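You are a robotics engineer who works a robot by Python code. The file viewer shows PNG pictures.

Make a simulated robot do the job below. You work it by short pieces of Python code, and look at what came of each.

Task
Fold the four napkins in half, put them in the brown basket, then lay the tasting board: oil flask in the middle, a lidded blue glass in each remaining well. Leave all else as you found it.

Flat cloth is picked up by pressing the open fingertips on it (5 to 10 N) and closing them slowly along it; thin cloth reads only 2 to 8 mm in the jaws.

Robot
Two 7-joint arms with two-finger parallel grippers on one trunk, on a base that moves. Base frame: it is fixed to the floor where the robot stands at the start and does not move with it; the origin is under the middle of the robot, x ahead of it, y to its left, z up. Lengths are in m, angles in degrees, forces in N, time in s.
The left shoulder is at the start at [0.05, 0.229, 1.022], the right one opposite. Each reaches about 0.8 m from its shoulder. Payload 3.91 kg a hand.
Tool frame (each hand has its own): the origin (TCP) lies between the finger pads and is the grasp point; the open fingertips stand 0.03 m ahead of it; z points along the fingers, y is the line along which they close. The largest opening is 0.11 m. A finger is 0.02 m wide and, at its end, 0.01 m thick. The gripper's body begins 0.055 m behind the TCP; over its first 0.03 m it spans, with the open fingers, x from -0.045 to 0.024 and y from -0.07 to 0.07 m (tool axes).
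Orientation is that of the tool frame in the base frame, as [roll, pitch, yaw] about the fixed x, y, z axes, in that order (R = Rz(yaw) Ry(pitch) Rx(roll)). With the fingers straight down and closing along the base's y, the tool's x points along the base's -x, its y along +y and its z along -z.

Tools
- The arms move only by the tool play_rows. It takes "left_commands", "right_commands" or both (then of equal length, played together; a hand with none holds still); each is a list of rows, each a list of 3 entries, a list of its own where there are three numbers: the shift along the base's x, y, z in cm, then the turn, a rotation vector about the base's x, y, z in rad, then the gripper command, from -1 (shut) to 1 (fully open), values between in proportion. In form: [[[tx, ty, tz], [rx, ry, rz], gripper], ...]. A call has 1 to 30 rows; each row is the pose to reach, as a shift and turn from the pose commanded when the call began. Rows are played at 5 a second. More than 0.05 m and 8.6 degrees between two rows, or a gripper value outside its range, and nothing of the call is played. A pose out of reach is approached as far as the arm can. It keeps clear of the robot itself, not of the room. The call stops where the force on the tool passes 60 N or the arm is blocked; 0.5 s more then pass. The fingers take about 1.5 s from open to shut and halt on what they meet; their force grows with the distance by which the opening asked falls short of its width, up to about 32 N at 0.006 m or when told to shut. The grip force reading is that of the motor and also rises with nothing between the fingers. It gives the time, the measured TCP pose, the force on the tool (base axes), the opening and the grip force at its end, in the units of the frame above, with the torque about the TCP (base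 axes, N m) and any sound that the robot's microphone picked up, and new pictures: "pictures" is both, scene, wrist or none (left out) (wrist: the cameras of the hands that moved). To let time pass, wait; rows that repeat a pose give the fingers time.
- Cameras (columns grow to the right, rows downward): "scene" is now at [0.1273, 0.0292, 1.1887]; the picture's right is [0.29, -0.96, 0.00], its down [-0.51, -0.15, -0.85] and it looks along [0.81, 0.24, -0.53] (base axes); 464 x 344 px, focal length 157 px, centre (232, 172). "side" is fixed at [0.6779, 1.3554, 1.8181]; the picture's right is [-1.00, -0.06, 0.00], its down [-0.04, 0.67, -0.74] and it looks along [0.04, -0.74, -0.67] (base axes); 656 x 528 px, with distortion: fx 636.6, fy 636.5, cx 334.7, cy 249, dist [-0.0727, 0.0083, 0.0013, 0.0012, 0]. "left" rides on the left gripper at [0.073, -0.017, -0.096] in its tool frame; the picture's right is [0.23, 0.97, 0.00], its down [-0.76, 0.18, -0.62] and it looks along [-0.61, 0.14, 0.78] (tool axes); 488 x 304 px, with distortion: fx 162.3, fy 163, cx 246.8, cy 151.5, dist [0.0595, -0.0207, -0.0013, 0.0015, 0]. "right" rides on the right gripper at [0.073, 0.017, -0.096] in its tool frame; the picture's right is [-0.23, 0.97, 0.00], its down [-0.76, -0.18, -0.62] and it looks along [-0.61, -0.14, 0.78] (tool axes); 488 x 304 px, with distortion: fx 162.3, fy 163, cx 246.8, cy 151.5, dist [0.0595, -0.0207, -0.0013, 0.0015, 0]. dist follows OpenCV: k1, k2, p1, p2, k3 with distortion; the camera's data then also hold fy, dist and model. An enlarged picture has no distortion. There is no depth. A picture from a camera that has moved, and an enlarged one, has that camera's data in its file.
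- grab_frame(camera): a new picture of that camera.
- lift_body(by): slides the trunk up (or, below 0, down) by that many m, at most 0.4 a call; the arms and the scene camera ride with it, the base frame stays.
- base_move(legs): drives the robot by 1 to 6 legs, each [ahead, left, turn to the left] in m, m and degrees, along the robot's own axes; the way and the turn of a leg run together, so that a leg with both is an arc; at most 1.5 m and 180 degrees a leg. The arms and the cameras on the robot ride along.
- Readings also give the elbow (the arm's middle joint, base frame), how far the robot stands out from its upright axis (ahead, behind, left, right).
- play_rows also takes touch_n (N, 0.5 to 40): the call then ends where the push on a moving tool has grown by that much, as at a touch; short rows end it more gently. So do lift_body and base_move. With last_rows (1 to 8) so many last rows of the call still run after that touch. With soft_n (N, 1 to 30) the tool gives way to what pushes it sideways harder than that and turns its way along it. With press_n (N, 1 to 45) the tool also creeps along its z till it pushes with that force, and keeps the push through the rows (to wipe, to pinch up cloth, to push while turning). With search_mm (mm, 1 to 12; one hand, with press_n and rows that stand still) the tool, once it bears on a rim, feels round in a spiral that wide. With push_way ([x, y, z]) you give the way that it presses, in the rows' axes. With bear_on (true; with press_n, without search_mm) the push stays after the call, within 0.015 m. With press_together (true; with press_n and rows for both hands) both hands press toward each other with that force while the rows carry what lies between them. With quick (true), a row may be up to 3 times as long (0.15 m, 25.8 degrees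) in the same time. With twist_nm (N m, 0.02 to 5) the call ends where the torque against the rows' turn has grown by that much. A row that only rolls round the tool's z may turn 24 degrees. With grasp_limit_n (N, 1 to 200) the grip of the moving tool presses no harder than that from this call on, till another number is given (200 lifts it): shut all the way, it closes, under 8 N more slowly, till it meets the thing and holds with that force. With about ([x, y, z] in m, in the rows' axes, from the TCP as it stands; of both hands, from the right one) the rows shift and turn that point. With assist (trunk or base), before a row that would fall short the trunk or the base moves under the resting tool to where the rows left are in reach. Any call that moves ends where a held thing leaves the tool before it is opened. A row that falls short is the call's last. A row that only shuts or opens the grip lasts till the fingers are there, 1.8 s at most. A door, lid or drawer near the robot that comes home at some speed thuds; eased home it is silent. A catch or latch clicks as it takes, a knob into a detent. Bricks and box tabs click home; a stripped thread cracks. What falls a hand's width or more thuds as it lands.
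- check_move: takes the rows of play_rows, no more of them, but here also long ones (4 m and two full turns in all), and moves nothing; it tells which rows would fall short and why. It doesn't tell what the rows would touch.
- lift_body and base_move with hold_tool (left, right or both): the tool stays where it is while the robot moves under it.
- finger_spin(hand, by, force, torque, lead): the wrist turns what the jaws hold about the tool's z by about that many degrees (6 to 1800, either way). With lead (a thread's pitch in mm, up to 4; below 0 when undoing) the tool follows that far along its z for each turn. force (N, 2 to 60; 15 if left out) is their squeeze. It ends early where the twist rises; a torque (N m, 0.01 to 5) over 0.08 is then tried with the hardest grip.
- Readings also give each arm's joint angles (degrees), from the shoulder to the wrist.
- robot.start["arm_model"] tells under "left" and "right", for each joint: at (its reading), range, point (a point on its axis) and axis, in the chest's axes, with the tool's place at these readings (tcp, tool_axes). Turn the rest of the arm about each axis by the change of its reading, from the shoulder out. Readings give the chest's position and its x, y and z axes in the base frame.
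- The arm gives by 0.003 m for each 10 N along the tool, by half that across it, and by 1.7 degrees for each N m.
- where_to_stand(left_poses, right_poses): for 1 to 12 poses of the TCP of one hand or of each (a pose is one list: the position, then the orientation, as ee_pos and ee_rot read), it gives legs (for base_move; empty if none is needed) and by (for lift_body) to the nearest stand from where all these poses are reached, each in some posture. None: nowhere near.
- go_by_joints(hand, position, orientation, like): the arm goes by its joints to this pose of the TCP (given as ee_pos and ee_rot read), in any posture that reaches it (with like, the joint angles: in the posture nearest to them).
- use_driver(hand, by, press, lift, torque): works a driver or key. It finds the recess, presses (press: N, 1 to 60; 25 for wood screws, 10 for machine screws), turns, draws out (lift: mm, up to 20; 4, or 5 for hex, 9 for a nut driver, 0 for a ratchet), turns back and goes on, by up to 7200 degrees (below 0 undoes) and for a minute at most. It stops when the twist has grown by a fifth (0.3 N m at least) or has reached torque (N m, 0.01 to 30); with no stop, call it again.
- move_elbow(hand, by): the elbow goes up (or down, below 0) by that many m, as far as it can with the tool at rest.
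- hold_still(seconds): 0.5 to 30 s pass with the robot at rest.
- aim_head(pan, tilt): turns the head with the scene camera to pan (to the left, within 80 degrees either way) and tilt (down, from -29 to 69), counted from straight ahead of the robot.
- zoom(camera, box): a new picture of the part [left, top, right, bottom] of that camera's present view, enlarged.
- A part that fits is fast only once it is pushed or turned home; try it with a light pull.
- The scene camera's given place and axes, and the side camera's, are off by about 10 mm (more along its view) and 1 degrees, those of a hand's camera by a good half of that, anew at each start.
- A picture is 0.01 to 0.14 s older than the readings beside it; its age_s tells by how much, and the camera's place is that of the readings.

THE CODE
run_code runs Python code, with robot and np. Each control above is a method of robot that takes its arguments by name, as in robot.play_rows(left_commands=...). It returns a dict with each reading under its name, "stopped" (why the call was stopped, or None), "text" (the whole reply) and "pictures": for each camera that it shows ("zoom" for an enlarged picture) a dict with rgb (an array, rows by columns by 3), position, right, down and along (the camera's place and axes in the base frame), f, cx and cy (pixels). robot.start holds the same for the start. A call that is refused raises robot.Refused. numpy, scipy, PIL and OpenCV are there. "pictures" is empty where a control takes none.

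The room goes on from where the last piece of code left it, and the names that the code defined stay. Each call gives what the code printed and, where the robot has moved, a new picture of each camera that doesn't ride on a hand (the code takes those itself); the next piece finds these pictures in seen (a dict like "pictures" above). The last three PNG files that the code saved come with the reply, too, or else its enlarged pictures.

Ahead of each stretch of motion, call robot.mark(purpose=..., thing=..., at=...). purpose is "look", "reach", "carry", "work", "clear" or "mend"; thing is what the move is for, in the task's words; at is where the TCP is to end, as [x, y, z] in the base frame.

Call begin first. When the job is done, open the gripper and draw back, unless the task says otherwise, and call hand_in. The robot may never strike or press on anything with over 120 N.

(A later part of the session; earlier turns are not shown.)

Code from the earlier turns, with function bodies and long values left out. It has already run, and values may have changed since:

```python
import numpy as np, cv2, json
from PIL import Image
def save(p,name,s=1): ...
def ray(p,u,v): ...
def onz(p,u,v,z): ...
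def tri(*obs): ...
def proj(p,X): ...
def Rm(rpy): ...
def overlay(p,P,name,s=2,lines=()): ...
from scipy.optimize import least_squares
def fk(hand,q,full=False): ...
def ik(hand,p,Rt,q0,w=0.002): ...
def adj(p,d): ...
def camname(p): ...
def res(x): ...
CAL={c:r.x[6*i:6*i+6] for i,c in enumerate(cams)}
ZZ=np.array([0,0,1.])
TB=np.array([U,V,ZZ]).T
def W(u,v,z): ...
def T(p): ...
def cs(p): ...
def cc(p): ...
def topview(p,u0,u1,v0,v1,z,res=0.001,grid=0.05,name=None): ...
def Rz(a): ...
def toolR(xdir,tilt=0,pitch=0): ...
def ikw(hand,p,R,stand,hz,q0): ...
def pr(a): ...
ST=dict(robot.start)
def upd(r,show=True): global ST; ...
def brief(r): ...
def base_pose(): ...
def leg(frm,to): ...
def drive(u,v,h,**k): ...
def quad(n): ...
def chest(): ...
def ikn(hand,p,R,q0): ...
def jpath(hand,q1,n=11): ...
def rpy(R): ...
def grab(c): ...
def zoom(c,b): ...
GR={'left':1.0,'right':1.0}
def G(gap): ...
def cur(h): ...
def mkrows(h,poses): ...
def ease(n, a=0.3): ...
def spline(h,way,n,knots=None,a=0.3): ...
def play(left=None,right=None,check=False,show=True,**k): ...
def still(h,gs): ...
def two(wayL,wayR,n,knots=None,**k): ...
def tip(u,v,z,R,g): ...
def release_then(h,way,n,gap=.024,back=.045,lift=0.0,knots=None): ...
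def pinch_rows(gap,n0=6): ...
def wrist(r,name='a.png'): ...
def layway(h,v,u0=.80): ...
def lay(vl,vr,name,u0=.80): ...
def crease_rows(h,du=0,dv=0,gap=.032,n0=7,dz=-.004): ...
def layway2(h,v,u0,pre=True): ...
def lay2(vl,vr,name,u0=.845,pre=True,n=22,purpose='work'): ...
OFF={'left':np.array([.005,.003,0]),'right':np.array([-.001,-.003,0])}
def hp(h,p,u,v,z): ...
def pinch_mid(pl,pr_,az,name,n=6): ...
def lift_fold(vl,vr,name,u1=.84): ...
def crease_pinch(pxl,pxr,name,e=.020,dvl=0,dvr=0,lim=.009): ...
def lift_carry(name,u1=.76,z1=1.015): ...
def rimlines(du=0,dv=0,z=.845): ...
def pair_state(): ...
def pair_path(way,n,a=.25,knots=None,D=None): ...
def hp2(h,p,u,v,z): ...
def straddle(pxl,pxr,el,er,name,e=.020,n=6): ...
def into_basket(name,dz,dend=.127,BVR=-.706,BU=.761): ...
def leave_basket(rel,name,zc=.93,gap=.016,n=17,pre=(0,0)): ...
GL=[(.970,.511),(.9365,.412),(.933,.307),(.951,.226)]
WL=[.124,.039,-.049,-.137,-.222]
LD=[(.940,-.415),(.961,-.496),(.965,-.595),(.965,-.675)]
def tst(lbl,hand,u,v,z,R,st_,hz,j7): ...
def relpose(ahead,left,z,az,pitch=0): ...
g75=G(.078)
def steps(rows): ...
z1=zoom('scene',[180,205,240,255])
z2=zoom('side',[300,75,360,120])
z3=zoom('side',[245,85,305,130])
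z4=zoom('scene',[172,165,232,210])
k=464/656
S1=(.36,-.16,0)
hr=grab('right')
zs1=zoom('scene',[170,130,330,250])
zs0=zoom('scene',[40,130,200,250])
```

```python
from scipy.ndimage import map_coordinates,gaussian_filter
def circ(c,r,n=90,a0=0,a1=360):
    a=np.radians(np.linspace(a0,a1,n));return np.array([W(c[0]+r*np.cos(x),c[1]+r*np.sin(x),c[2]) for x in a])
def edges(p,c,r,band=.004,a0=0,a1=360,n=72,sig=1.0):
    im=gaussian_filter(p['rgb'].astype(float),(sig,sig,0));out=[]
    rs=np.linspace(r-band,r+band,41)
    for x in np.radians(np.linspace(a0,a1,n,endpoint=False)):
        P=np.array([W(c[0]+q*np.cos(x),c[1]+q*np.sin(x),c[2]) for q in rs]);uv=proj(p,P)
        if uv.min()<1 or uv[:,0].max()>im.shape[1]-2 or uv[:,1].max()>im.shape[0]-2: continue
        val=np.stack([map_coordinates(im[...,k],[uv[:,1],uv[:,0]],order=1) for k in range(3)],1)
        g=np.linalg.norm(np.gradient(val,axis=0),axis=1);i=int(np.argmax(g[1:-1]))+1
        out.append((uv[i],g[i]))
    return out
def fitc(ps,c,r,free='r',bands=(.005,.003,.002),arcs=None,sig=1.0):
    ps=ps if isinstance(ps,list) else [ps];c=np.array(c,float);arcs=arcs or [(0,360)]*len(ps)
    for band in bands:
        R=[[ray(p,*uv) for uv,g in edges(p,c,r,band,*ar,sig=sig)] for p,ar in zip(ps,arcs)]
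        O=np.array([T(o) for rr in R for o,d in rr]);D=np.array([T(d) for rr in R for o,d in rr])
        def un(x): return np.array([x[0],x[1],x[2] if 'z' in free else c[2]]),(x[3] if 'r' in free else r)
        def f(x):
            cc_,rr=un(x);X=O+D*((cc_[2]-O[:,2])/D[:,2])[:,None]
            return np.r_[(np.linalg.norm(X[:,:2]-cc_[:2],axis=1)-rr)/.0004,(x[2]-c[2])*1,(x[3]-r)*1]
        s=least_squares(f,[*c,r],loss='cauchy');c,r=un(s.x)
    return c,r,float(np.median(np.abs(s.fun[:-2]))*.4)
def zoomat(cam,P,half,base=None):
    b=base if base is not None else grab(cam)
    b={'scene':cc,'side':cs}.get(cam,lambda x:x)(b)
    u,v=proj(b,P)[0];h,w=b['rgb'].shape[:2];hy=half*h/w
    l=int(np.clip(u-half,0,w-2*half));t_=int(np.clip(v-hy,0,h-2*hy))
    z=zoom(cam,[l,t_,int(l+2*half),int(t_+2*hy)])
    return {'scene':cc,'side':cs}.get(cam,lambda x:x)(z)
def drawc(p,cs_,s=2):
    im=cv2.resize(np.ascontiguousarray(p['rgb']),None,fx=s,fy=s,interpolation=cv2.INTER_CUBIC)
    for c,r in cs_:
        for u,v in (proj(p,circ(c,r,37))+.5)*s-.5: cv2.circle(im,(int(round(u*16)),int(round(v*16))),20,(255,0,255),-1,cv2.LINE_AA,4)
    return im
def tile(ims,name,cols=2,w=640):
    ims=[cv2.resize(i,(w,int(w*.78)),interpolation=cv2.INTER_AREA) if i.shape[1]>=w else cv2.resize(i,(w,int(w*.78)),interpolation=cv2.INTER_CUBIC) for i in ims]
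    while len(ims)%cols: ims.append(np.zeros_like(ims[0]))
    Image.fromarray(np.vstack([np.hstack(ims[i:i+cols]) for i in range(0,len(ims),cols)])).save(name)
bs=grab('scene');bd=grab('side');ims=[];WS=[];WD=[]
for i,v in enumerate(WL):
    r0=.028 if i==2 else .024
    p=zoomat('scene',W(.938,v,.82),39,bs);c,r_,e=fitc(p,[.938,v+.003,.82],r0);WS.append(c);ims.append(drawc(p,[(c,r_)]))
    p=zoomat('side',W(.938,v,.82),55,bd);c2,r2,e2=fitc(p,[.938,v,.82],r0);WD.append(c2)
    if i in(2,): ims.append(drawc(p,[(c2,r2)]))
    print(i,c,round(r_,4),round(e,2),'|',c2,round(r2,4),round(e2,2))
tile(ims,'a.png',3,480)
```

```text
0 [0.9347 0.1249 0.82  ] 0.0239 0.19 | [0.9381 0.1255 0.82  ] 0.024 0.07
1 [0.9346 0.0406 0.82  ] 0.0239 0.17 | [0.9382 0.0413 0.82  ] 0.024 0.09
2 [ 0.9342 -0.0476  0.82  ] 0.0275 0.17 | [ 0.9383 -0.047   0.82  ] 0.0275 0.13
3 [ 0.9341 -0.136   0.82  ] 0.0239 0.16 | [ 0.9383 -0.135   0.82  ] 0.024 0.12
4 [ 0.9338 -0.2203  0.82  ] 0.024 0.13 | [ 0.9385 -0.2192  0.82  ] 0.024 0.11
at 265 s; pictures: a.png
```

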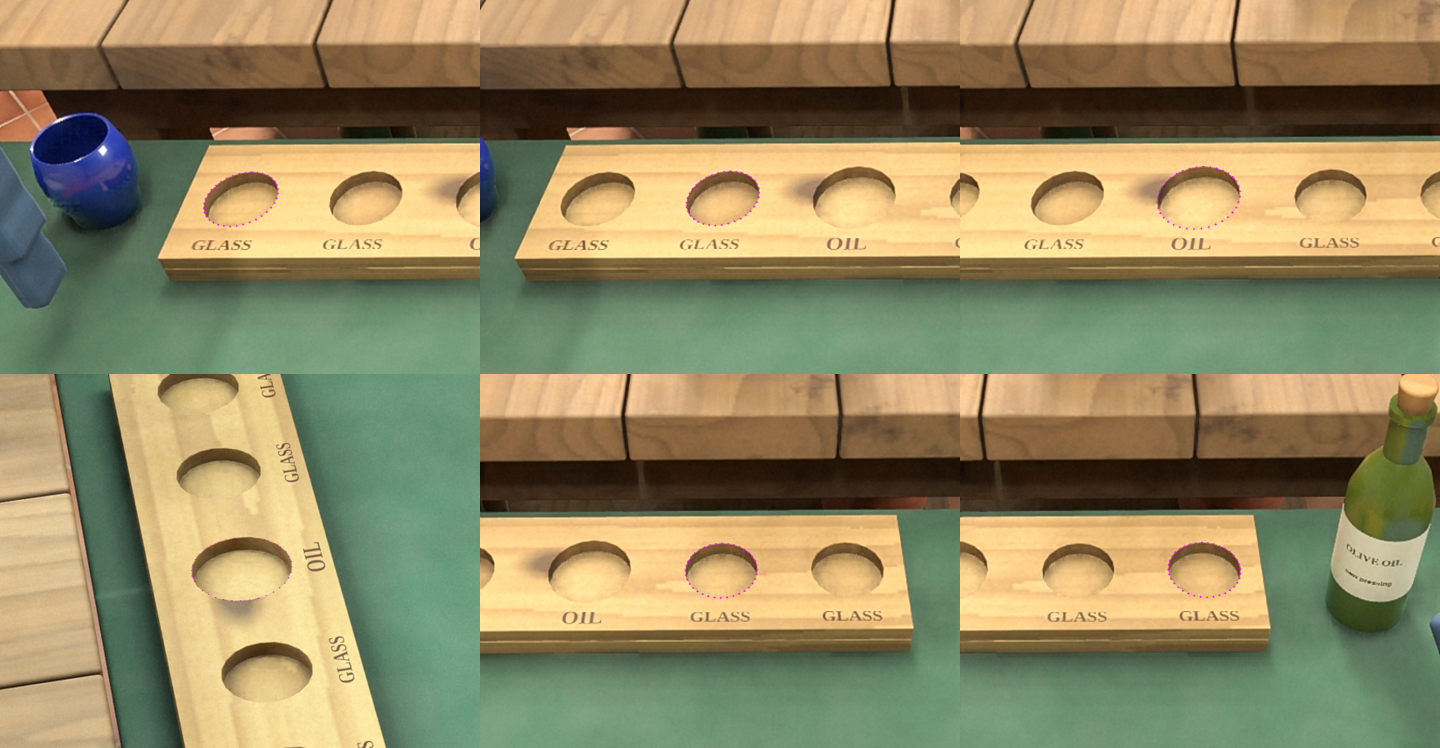

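```python
DS=np.mean(np.array(WS)-np.array(WD),0);print('scene-side',DS)
def shifted(p,d):
    q=dict(p);q['position']=p['position']+TB@np.array(d);return q
def both(P,hs=39,hd=55): return shifted(zoomat('scene',W(*(np.array(P)+DS)),hs,bs),-DS),zoomat('side',W(*P),hd,bd)
ims=[]
ps,pd=both(WD[2]);c,r_,e=fitc([ps,pd],[WD[2][0],WD[2][1],.811],.0275,free='z',bands=(.003,.002),arcs=[(-35,35),(-130,-50)]);print('well floor',c,e)
ps,pd=both([.927,-.3285,.88],45,60)
ck,rk,e=fitc([ps,pd],[.9266,-.3285,.969],.010,free='zr',bands=(.003,.002));print('cork',ck,rk,e)
cb,rb,e=fitc([ps,pd],[ck[0],ck[1],.798],.023,free='r',bands=(.004,.002),arcs=[(110,250),(25,165)]);print('base',cb,rb,e)
cl_,rl_,e=fitc([ps,pd],[ck[0],ck[1],.873],.024,free='zr',bands=(.008,.004,.002),arcs=[(110,240),(35,165)]);print('label top',cl_,rl_,e)
ims+=[drawc(p,[(ck,rk),(cb,rb),(cl_,rl_)]) for p in(ps,pd)]
ps,pd=both([*GL[3],.84]);cg,rg,e=fitc([ps,pd],[*GL[3],.858],.0215,free='zr',bands=(.003,.002));print('g4 rim',cg,rg,e)
ims+=[drawc(p,[(cg,rg)]) for p in(ps,pd)]
tile(ims,'a.png',2,700)
```

```text
scene-side [-0.004  -0.0008  0.    ]
well floor [ 0.9382 -0.0471  0.8102] 0.14204544389694906
cork [ 0.927  -0.3266  0.9696] 0.010608221917495383 0.36344983975298856
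base [ 0.9279 -0.3273  0.798 ] 0.025745884220475662 0.4715096010684643
label top [ 0.9267 -0.3272  0.8798] 0.02603439974499009 0.11046524773017548
g4 rim [0.9516 0.2287 0.8605] 0.022566032134294024 0.28788995319472754
at 265 s; pictures: a.png
```

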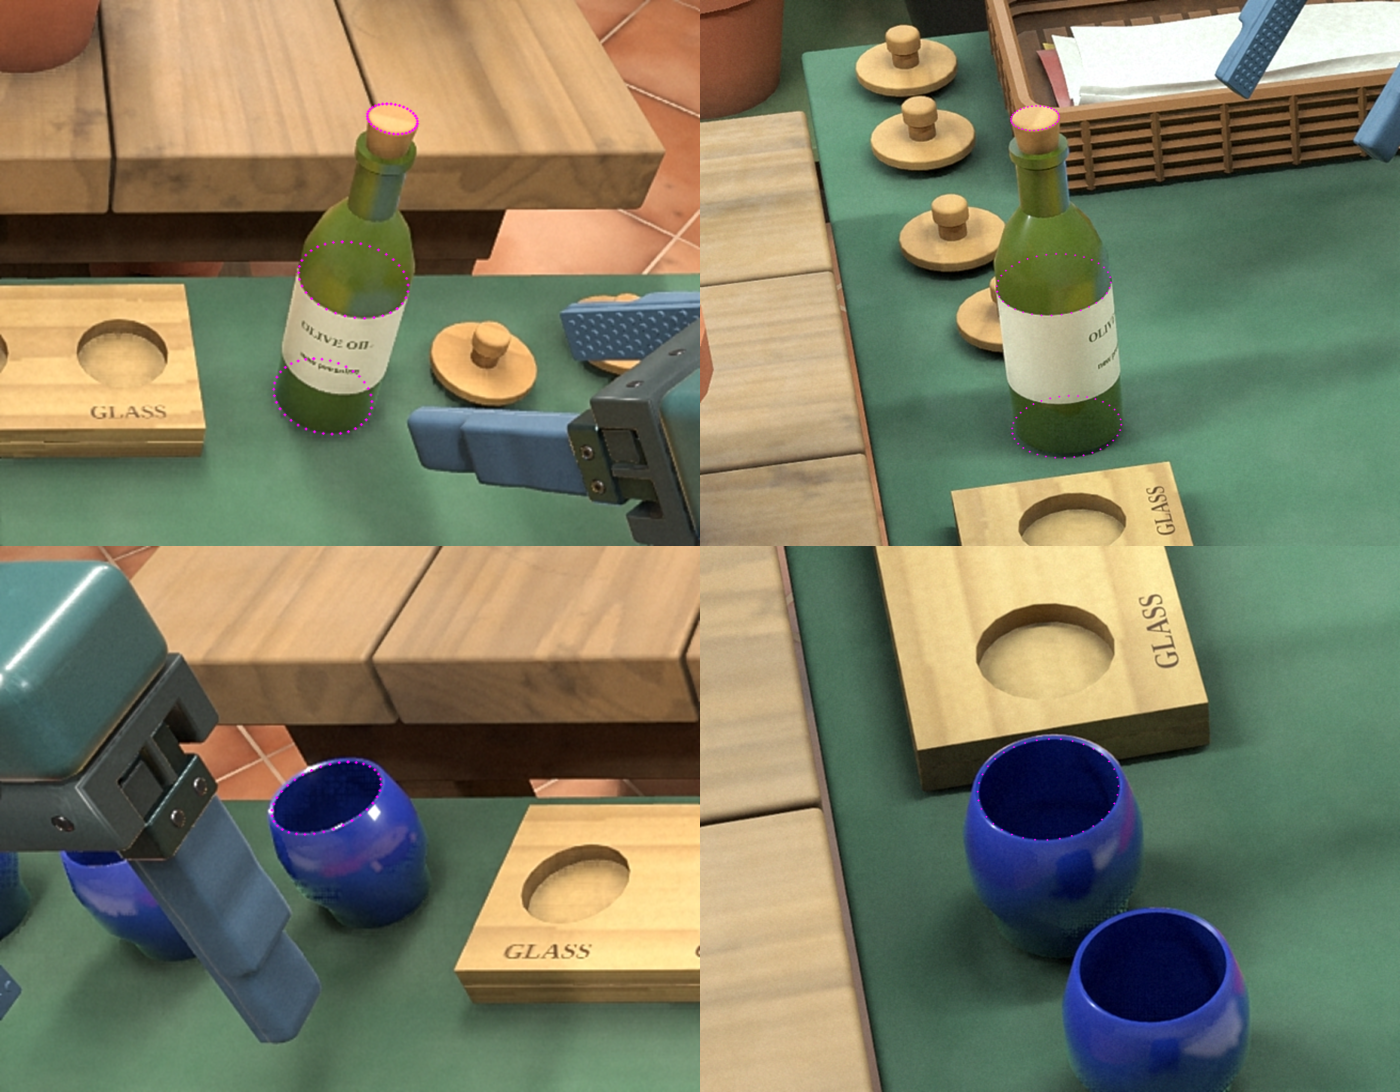

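```python
def ch(h,p):
    """hand camera, corrected so that the fingertips read at their told place"""
    q=adj(p,CAL['left']) if h=='left' else dict(p)
    q['position']=q['position']+cur(h)[1]@toolR(90).T@(TB@OFF[h]);return q
DZ={'left':.001,'right':.005}
def hzoom(h,P,half=60):
    b=grab(h);u,v=proj(ch(h,b),P)[0];hh,w=b['rgb'].shape[:2];hy=half*hh/w
    l=int(np.clip(u-half,0,w-2*half));t_=int(np.clip(v-hy,0,hh-2*hy))
    return ch(h,zoom(h,[l,t_,int(l+2*half),int(t_+2*hy)]))
FL=np.array([.9268,-.3271,0]);ims=[]
p=hzoom('right',W(.923,-.328,.87),80)
c1,r1,e=fitc(p,[.923,-.328,.885],.026,free='',bands=(.01,.005,.002),arcs=[(130,250)],sig=1.5);print('label top',c1,e)
c2,r2,e=fitc(p,[c1[0],c1[1],.803],.0255,free='',bands=(.006,.003),arcs=[(130,250)],sig=1.5);print('base',c2,e)
ims.append(drawc(p,[(c1,r1),(c2,r2)]))
for i in(4,3,2):
    p=hzoom('right',W(*WS[i]),50);c,r_,e=fitc(p,WS[i]+[0,0,.005],.024 if i!=2 else .0275,free='r',bands=(.008,.004,.002),sig=1.5);print('well',i,c,r_,e,c-WD[i]);ims.append(drawc(p,[(c,r_)]))
tile(ims,'a.png',2,600)
```

```text
label top [ 0.9241 -0.3271  0.885 ] 0.08194379449993905
base [ 0.9254 -0.325   0.803 ] 0.1810954599608533
well 4 [ 0.9381 -0.2182  0.825 ] 0.024119580722413575 0.1670830137377559 [-0.0004  0.001   0.005 ]
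well 3 [ 0.9397 -0.1325  0.825 ] 0.024391361939212295 0.24336328461268228 [0.0014 0.0024 0.005 ]
well 2 [ 0.9328 -0.0539  0.825 ] 0.028620879861062175 0.757050118807093 [-0.0055 -0.0069  0.005 ]
at 265 s; pictures: a.png
```

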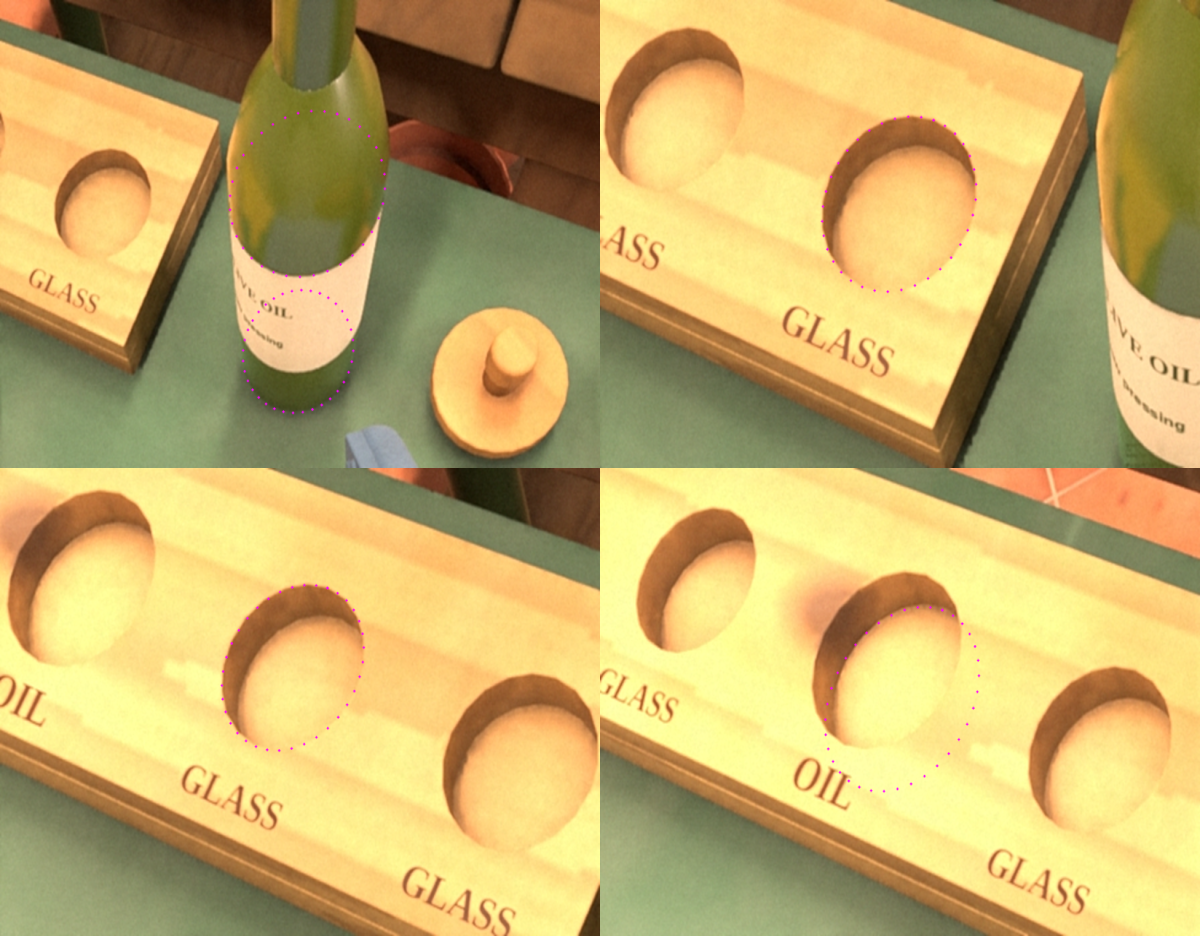

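```python
Rf=toolR(35,0,50);pf=W(.9245,-.3265,.883)
robot.mark(purpose='reach',thing='oil flask',at=list(pf))
b=spline('right',[(W(.9245-.065*.819,-.3265-.065*.574,.915),Rf,g75),(pf,Rf,g75)],11)
c=play(right=b,check=True);assert 'every row' in c['text']
r=play(right=b,pictures='wrist')
p=hzoom('right',W(.9245,-.3265,.89),130)
c1,r1,e=fitc(p,[.9245,-.3265,.9746],.0106,free='',bands=(.004,.002),sig=1.5) if False else (np.array([.9245,-.3265,.9746]),.0106,0)
tile([drawc(p,[(c1,r1),([.9245,-.3265,.885],.026)]),zoomat('side',W(.92,-.33,.89),70)['rgb'],zoomat('scene',W(.92,-.33,.89),50)['rgb'],r['pictures']['right']['rgb']],'a.png',2,640)
```

```text
every row is in reach
t=267.6 stop=None
 left T=[0.742  0.1458 1.0004] F=[ 0.1  0.4 -0.1] gap=0.0775 gf=0.0 q=[ 81  70 -70 119 -87 102  49]
 right T=[ 0.9239 -0.3254  0.8828] F=[-0.1 -1.   0.2] gap=0.0775 gf=0.0 q=[  86   51 -109  101 -131   24   43]
  > right joints allow a turn about the tool's z of: [210.0, -260.0]
  > stops so far: 1
at 268 s; pictures: scene, side, a.png
```

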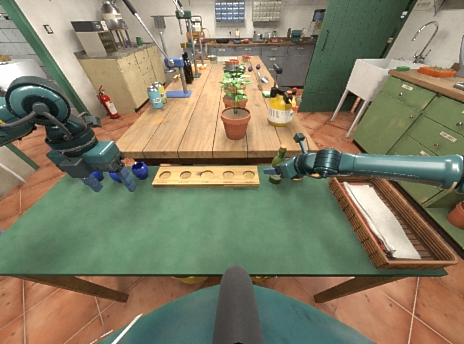

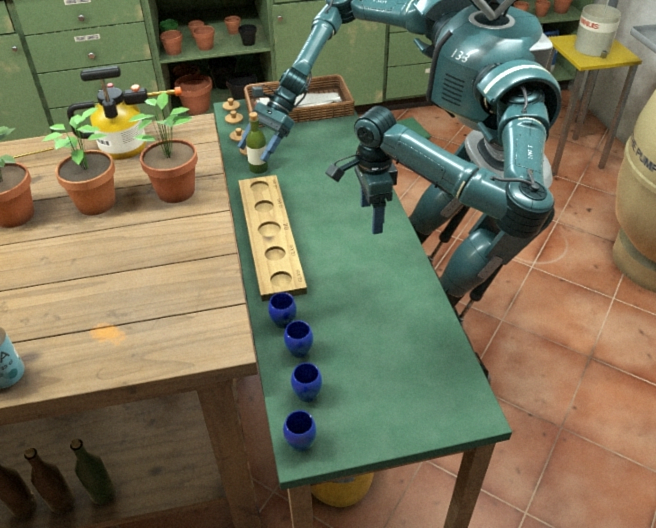

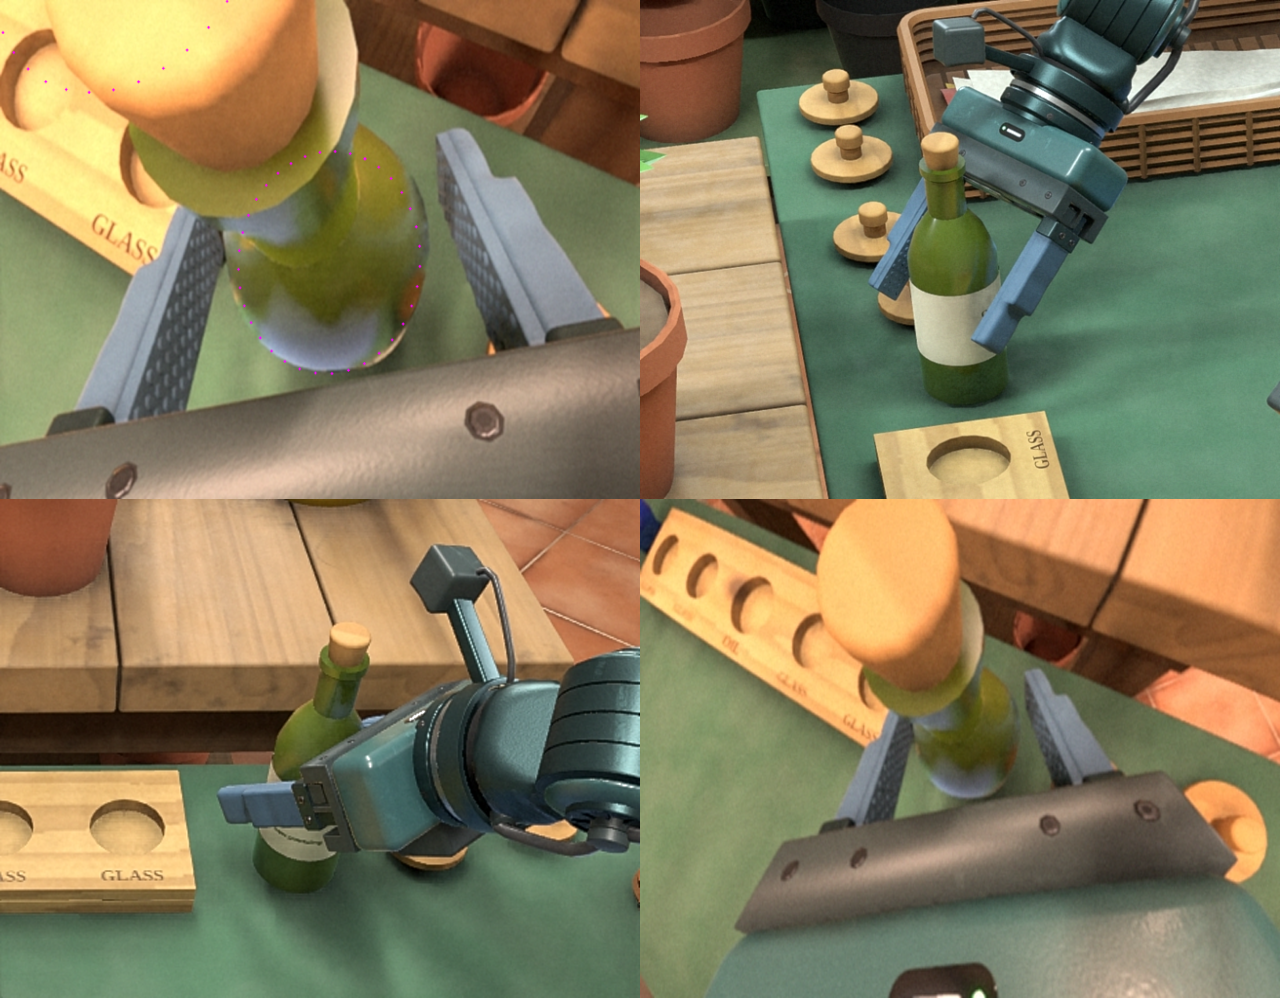

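```python
r=play(right=still('right',[-1]*3),grasp_limit_n=22)
assert .044<r['right_finger_gap']<.056
t0=T(cur('right')[0]);tw=t0+[.0115,.2801,.028]
robot.mark(purpose='carry',thing='oil flask',at=list(W(tw[0],tw[1],t0[2]+.012)))
b=spline('right',[(W(t0[0],t0[1]+.004,t0[2]+.036),Rf,-1),(W(t0[0]+.005,t0[1]+.10,t0[2]+.055),Rf,-1),(W(tw[0],tw[1]-.015,t0[2]+.048),Rf,-1),(W(*tw),Rf,-1)],20,knots=[0,.16,.45,.87,1])
c=play(right=b,check=True);assert 'every row' in c['text']
r=play(right=b)
bs=grab('scene');bd=grab('side')
def flask_fit(g):
    ps,pd=both([g[0],g[1],g[2]+.08],48,62)
    ck,rk,e1=fitc([ps,pd],[g[0],g[1],g[2]+.1716],.0106,free='z',bands=(.004,.002))
    cl_,_,e2=fitc([ps,pd],[g[0],g[1],g[2]+.031],.026,free='z',bands=(.006,.003,.002),arcs=[(115,215),(30,130)])
    print('cork',ck,e1,'label bottom',cl_,e2)
    return ck,cl_,[drawc(p,[(ck,rk),(cl_,.026),(WD[2],.0275)]) for p in(ps,pd)]
ck,cl_,ims=flask_fit([.9383,-.047,.826]);tile(ims,'a.png',2,760)
```

```text
t=269.3 stop=None
 left T=[0.742  0.1458 1.0004] F=[-0.1  0.2  0. ] gap=0.0775 gf=0.1 q=[ 81  70 -70 119 -87 102  49]
 right T=[ 0.9247 -0.3259  0.8834] F=[ 0.5 -2.9  0.6] gap=0.0516 gf=21.2 q=[  86   51 -110  100 -130   23   42]
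  > right joints allow a turn about the tool's z of: [210.0, -260.0]
  > stops so far: 1
every row is in reach
t=274.2 stop=None
 left T=[0.7421 0.146  1.0003] F=[-0.   0.6  0. ] gap=0.0775 gf=0.1 q=[ 81  70 -70 119 -87 102  49]
 right T=[ 0.9361 -0.0467  0.9119] F=[ 0.3 -0.3 -2.7] gap=0.0516 gf=21.1 q=[  83    7 -101   80 -139   44   62]
  > right joints allow a turn about the tool's z of: [150.0, -290.0]
  > stops so far: 1
cork [ 0.9353 -0.0426  0.9991] 0.31034421076749175 label bottom [ 0.9371 -0.0447  0.859 ] 0.12254593908858982
at 274 s; pictures: scene, side, a.png
```

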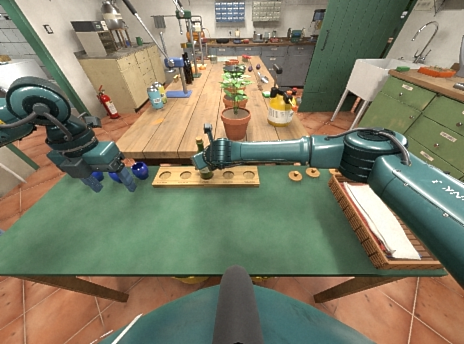

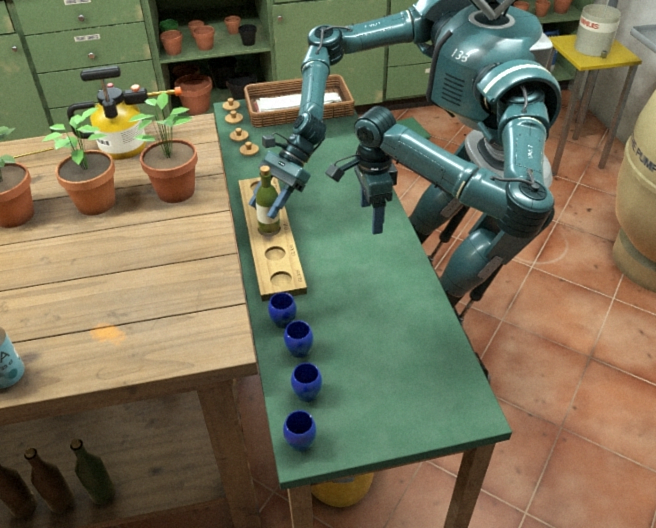

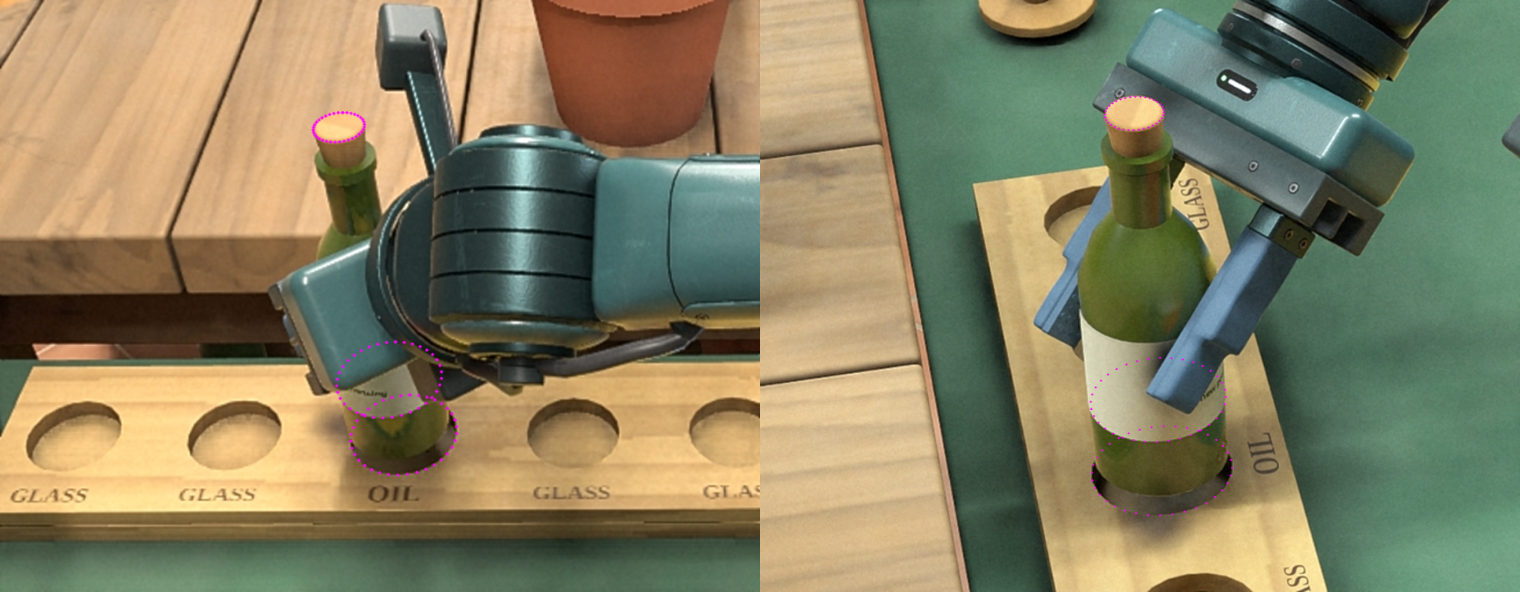

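```python
def lower(h,d,depth,touch=4,n=None):
    p,R=cur(h);n=n or int(np.ceil(depth/.004));sh=W(d[0],d[1],0)
    rows=[(p+sh-ZZ*.001,R,GR[h])]+[(p+sh-ZZ*z,R,GR[h]) for z in np.linspace(.001,depth,n+1)[1:]]
    r=play(**{h:rows},touch_n=touch);print('sank',p[2]-cur(h)[0][2]);return r
r=lower('right',(.0008,-.0018),.021)
bs=grab('scene');bd=grab('side');ck,cl_,ims=flask_fit([.9383,-.047,.8102]);tile(ims,'a.png',2,760)
```

```text
t=276.3 stop=stopped in row 7 (right hand): the force on the tool changed by as much as was asked; the commanded pose now lies on the row's line, as far along as the tool got
 left T=[0.7421 0.146  1.0002] F=[-0.   0.5  0.4] gap=0.0775 gf=0.2 q=[ 81  70 -70 119 -87 102  49]
 right T=[ 0.937  -0.0478  0.8952] F=[-0.3 -0.1 -2.6] gap=0.0516 gf=21.5 q=[  81    7 -101   78 -141   43   63]
  > right joints allow a turn about the tool's z of: [150.0, -290.0]
  > stops so far: 1
  > stopped in row 7 (right hand): the force on the tool changed by as much as was asked; the commanded pose now lies on the row's line, as far along as the tool got
sank 0.016700000000000048
cork [ 0.9364 -0.0441  0.9825] 0.30090788312849875 label bottom [ 0.9379 -0.0462  0.8425] 0.11953054597989632
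at 276 s; pictures: scene, side, a.png
```

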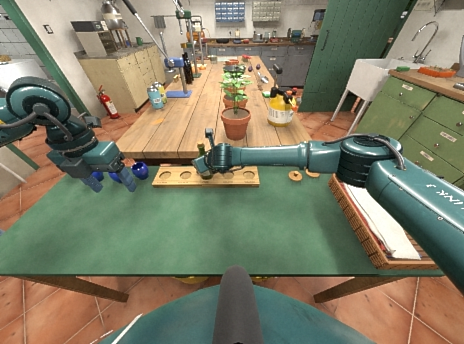

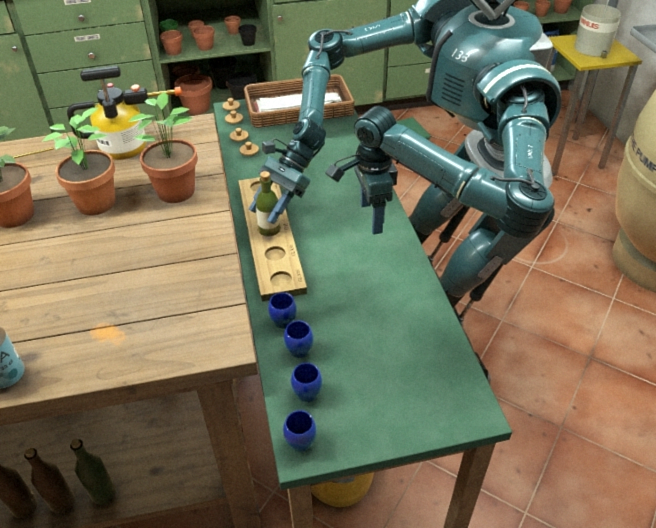

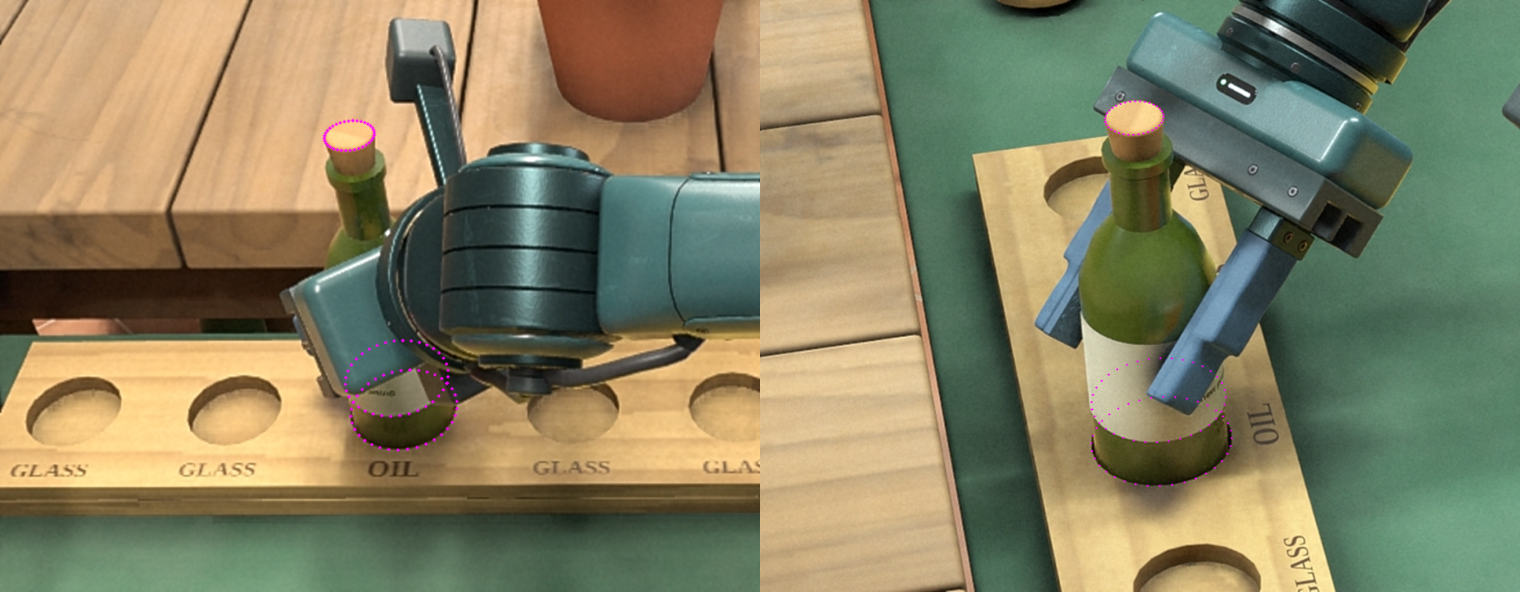

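```python
ims=[];LS=[]
for i,l in enumerate(LD):
    ps,pd=both([l[0],l[1],.815],39,50)
    if i==0: g0=[.939,-.412]
    else: g0=l
    if i<2:
        kt,rk,e=fitc([ps,pd],[*g0,.827],.008,free='zr',bands=(.003,.002),arcs=[(-80,80),(190,350)])
        c,r_,e2=fitc([ps,pd],[kt[0],kt[1],.808],.026,free='zr',bands=(.005,.003,.002),arcs=[(-100,100),(160,380)])
        print('lid',i,'knob',kt,rk,e,'disc',c,r_,e2);ims+=[drawc(p,[(kt,rk),(c,r_)]) for p in(ps,pd)]
tile(ims,'a.png',2,700)
```

```text
lid 0 knob [ 0.9419 -0.4142  0.8277] 0.008247836331255186 0.129174569427651 disc [ 0.9418 -0.4141  0.8088] 0.026827467496282245 0.1624706887319062
lid 1 knob [ 0.9612 -0.4975  0.8251] 0.008349593658086782 0.19562063821287456 disc [ 0.9613 -0.4934  0.8087] 0.02671872801904746 0.21666244707602492
at 276 s; pictures: a.png
```

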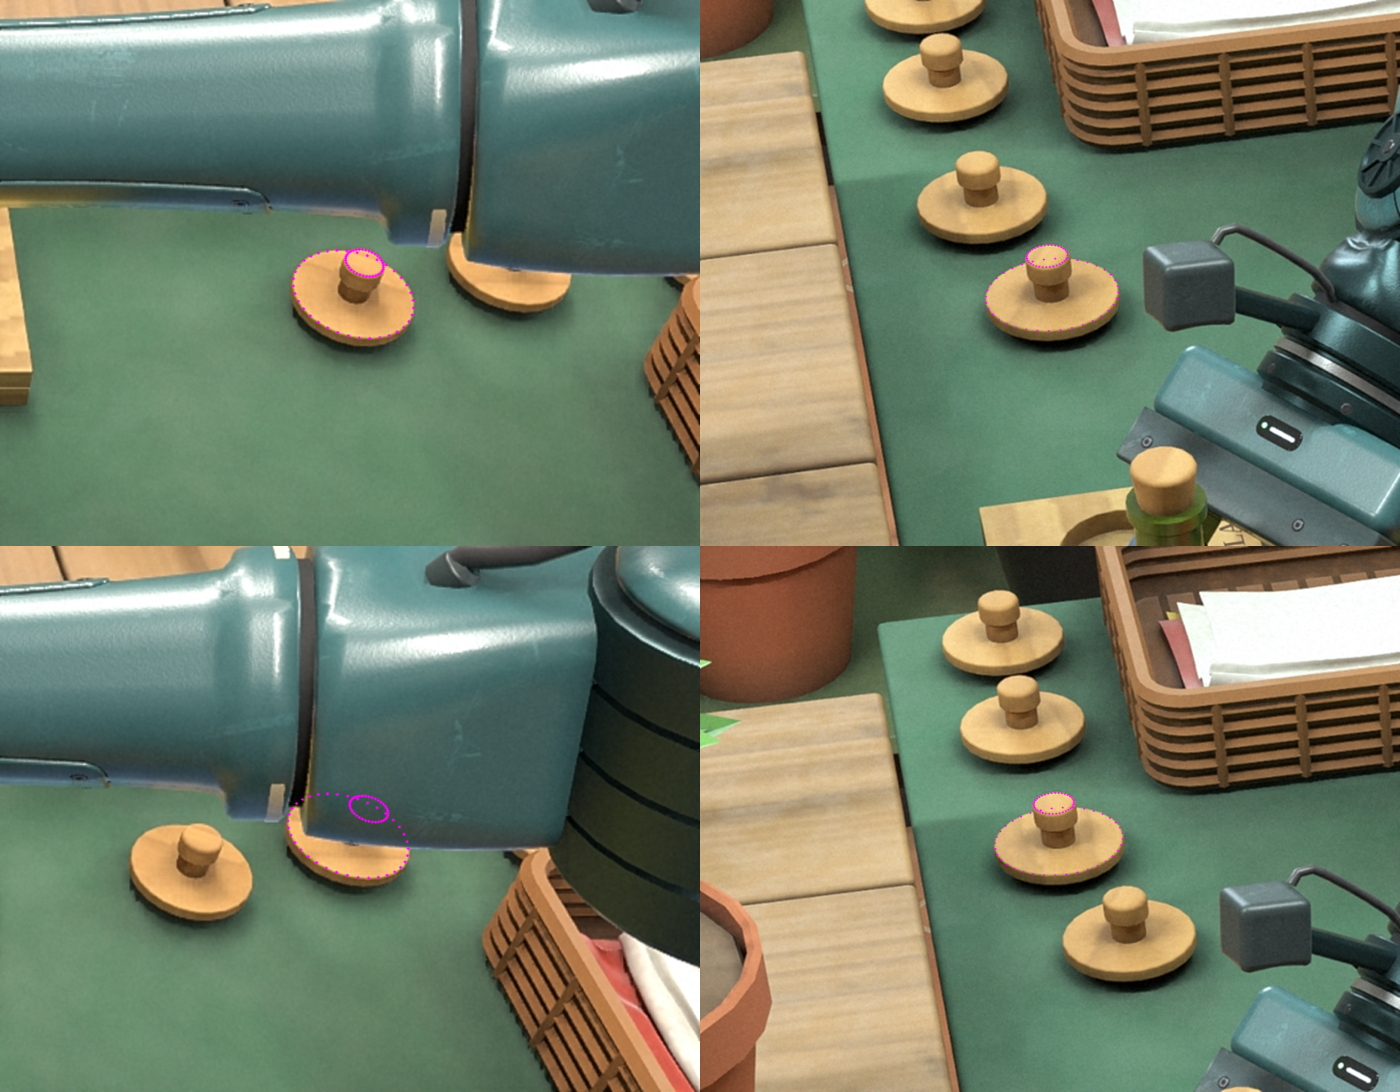

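```python
LS=[];GS=[];ims=[]
for l in [(.9418,-.4141),(.9613,-.4934),(.966,-.596),(.966,-.676)]:
    pd=zoomat('side',W(*l,.81),55,bd);c,r_,e=fitc(pd,[*l,.8088],.0268,free='',bands=(.007,.004,.002),arcs=[(160,380)]);LS.append(c);print('lid',c,e)
ims.append(drawc(pd,[(c,.0268) for c in LS]))
for l in GL:
    pd=zoomat('side',W(*l,.85),55,bd);c,r_,e=fitc(pd,[l[0],l[1]+.002,.8605],.0225,free='',bands=(.003,.002));GS.append(c);print('glass',c,e)
pd=zoomat('side',W(.95,.37,.85),110,bd);ims.append(drawc(pd,[(c,.0225) for c in GS]))
pd=zoomat('side',W(*GS[0])-ZZ*.03,42,bd)
prof=[(.798,.018),(.808,.0225),(.82,.027),(.835,.029),(.848,.0275),(.8605,.0245)]
ims.append(drawc(pd,[([GS[0][0],GS[0][1],z],r_) for z,r_ in prof]));ims.append(pd['rgb'])
tile(ims,'a.png',2,700)
bp=base_pose();hz=ST['chest position'][2]
tst('lid4','right',.963,-.677,.85,toolR(-15,0,30),bp,hz,0);tst('lid3','right',.963,-.597,.85,toolR(-5,0,30),bp,hz,0)
tst('w5','right',.935,-.22,.915,toolR(30,0,30),bp,hz,40);tst('w4','right',.935,-.136,.915,toolR(45,0,30),bp,hz,40)
tst('g4','left',.949,.228,.85,toolR(-55,0,25),bp,hz,-20);tst('w5','left',.935,-.22,.865,toolR(-55,0,25),bp,hz,-20);tst('pass','left',.82,-.05,.90,toolR(-55,0,25),bp,hz,-20)
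tst('g3','left',.93,.308,.85,toolR(-90,0,0),bp,hz,-50);tst('w4','left',.935,-.136,.865,toolR(-90,0,0),bp,hz,-30)
```

```text
lid [ 0.9419 -0.4141  0.8088] 0.11568870544509045
lid [ 0.9612 -0.4933  0.8088] 0.1676323838463011
lid [ 0.9655 -0.594   0.8088] 0.1445267280117471
lid [ 0.9661 -0.6717  0.8088] 0.1857842585851182
glass [0.9686 0.5144 0.8605] 0.045723695324120454
glass [0.9373 0.4159 0.8605] 0.02586838085933373
glass [0.9327 0.3112 0.8605] 0.06815050523817541
glass [0.9513 0.2289 0.8605] 0.08641600320401926
   lid4 right [  67   57  -76   58 -107   50   20] e=0.000 0.0 [ 0.58 -0.63  1.08]
   lid3 right [  66   57  -76   70 -111   51   22] e=0.000 0.0 [ 0.58 -0.63  1.07]
   w5 right [  77   29  -82   88 -117   65   32] e=0.000 0.0 [ 0.68 -0.51  1.08]
   w4 right [  77   17  -83   78 -111   62   17] e=0.000 0.0 [ 0.7  -0.45  1.08]
   g4 left [ 66  49 -68  56 -84  68 -55] e=0.000 0.0 [0.6  0.3  1.06]
   w5 left [  72    5  -80   61 -109   64    0] e=0.000 0.0 [0.7  0.08 1.05]
   pass left [  67   44  -75  111 -110   70    9] e=0.000 0.0 [0.62 0.28 1.05]
   g3 left [ 76  44 -81  42 -96  82 -92] e=0.000 0.0 [0.63 0.28 1.09]
   w4 left [  79    1  -86   46 -101   85  -45] e=0.000 0.0 [0.71 0.06 1.08]
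at 276 s; pictures: a.png
```

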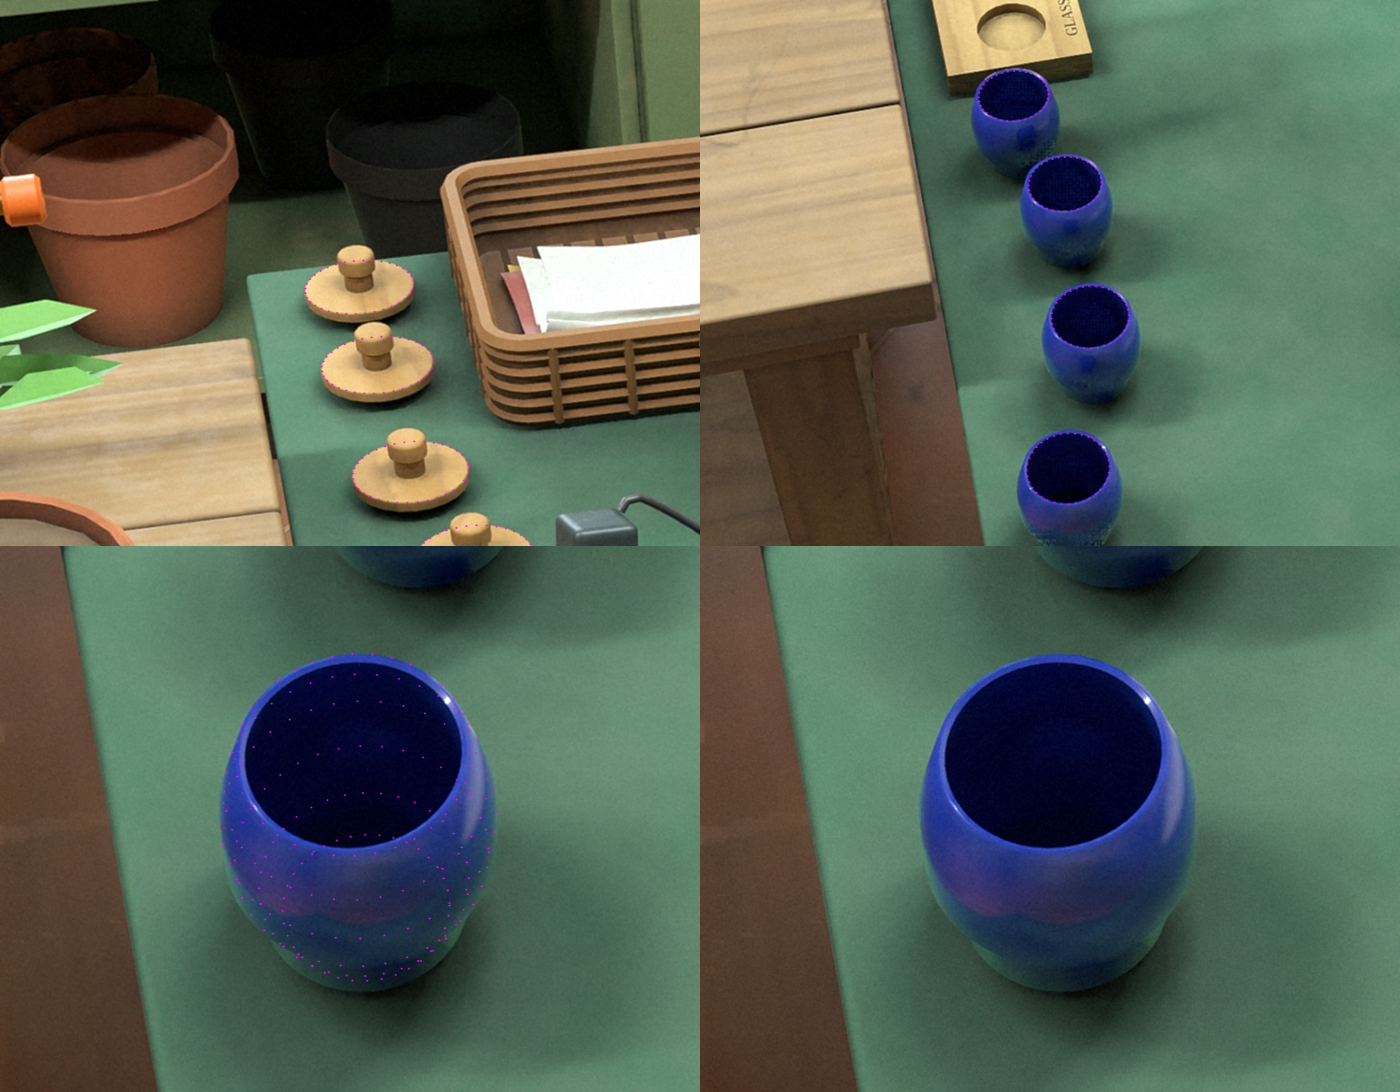

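```python
HO={'left':np.array([-.003,0.,.001]),'right':np.array([-.002,.001,.005])}   # side-camera frame -> each hand's frame (first guess)
def glass_tcp(c,R,dz=0): return W(c[0],c[1],.8335+HO['left'][2]+dz)-.016*R[:,2]
def lid_tcp(c,R,dz=0): return W(c[0],c[1],.8235+HO['right'][2]+dz)-.023*R[:,2]
Rg=toolR(-55,0,25);Rl4=toolR(-15,0,30);g36=G(.036)
t=T(cur('right')[0]);GR['right']=g75
b=[(*cur('right'),g75)]+spline('right',[(W(t[0]-.066,t[1]-.046,t[2]+.022),Rf,g75),(W(.86,-.30,.945),toolR(18,0,43),G(.06)),(lid_tcp(LS[3]+HO['right']+[-.012,.04,0],Rl4,.075),toolR(-12,0,31),g36),(lid_tcp(LS[3]+HO['right'],Rl4,.04),Rl4,g36)],27,knots=[0,.16,.44,.88,1],a=.2)
a=spline('left',[(glass_tcp(GS[3]+HO['left']+[-.03,-.01,0],Rg,.10),toolR(-48,0,22),g75),(glass_tcp(GS[3]+HO['left'],Rg,.058),Rg,g75)],18,knots=[0,.78,1])
a=[(*cur('left'),g75)]*(len(b)-len(a))+a
print(steps(a),steps(b));c=play(a,b,check=True);assert 'every row' in c['text']
robot.mark(purpose='reach',thing='blue glass',at=list(glass_tcp(GS[3]+HO['left'],Rg)))
r=play(a,b,pictures='wrist');hl,hr=wrist(r,'b.png')
def see_glass(h,c,z=.8605,band=.008):
    p=hzoom(h,W(c[0],c[1],z),62);q,r_,e=fitc(p,[c[0],c[1],z+DZ[h]],.0225,free='',bands=(band,.003,.0015),sig=1.5);return q,e,drawc(p,[(q,.0225)])
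def see_lid(h,c,z=.8088,band=.008,arc=(0,360)):
    p=hzoom(h,W(c[0],c[1],z),62);q,r_,e=fitc(p,[c[0],c[1],z+DZ[h]],.0268,free='',bands=(band,.003,.0015),sig=1.5,arcs=[arc]);return q,e,drawc(p,[(q,.0268),(q+[0,0,.019],.008)])
qg,e1,i1=see_glass('left',GS[3]+HO['left']);ql,e2,i2=see_lid('right',LS[3]+HO['right']);print(qg,e1,qg-GS[3],ql,e2,ql-LS[3]);tile([i1,i2],'a.png',2,640)
```

```text
(np.float64(0.019522762442611634), np.float64(4.802871311213832)) (np.float64(0.037831405329754285), np.float64(3.174092482001355))
every row is in reach
t=282.8 stop=None
 left T=[0.9447 0.234  0.9071] F=[0.1 0.5 0.1] gap=0.0775 gf=0.0 q=[ 70  54 -66  61 -84  75 -52]
 right T=[ 0.9528 -0.6679  0.8881] F=[-0.4  0.   0.2] gap=0.0370 gf=0.0 q=[  86   62 -101   68 -100   48   27]
  > left joints allow a turn about the tool's z of: [120.0, -220.0]
  > right joints allow a turn about the tool's z of: [140.0, -200.0]
  > stops so far: 1
[0.9481 0.2305 0.8615] 0.07091315837051347 [-0.0032  0.0016  0.001 ] [ 0.9645 -0.6686  0.8138] 0.10675621035760066 [-0.0016  0.0031  0.005 ]
at 283 s; pictures: scene, side, b.png, a.png
```

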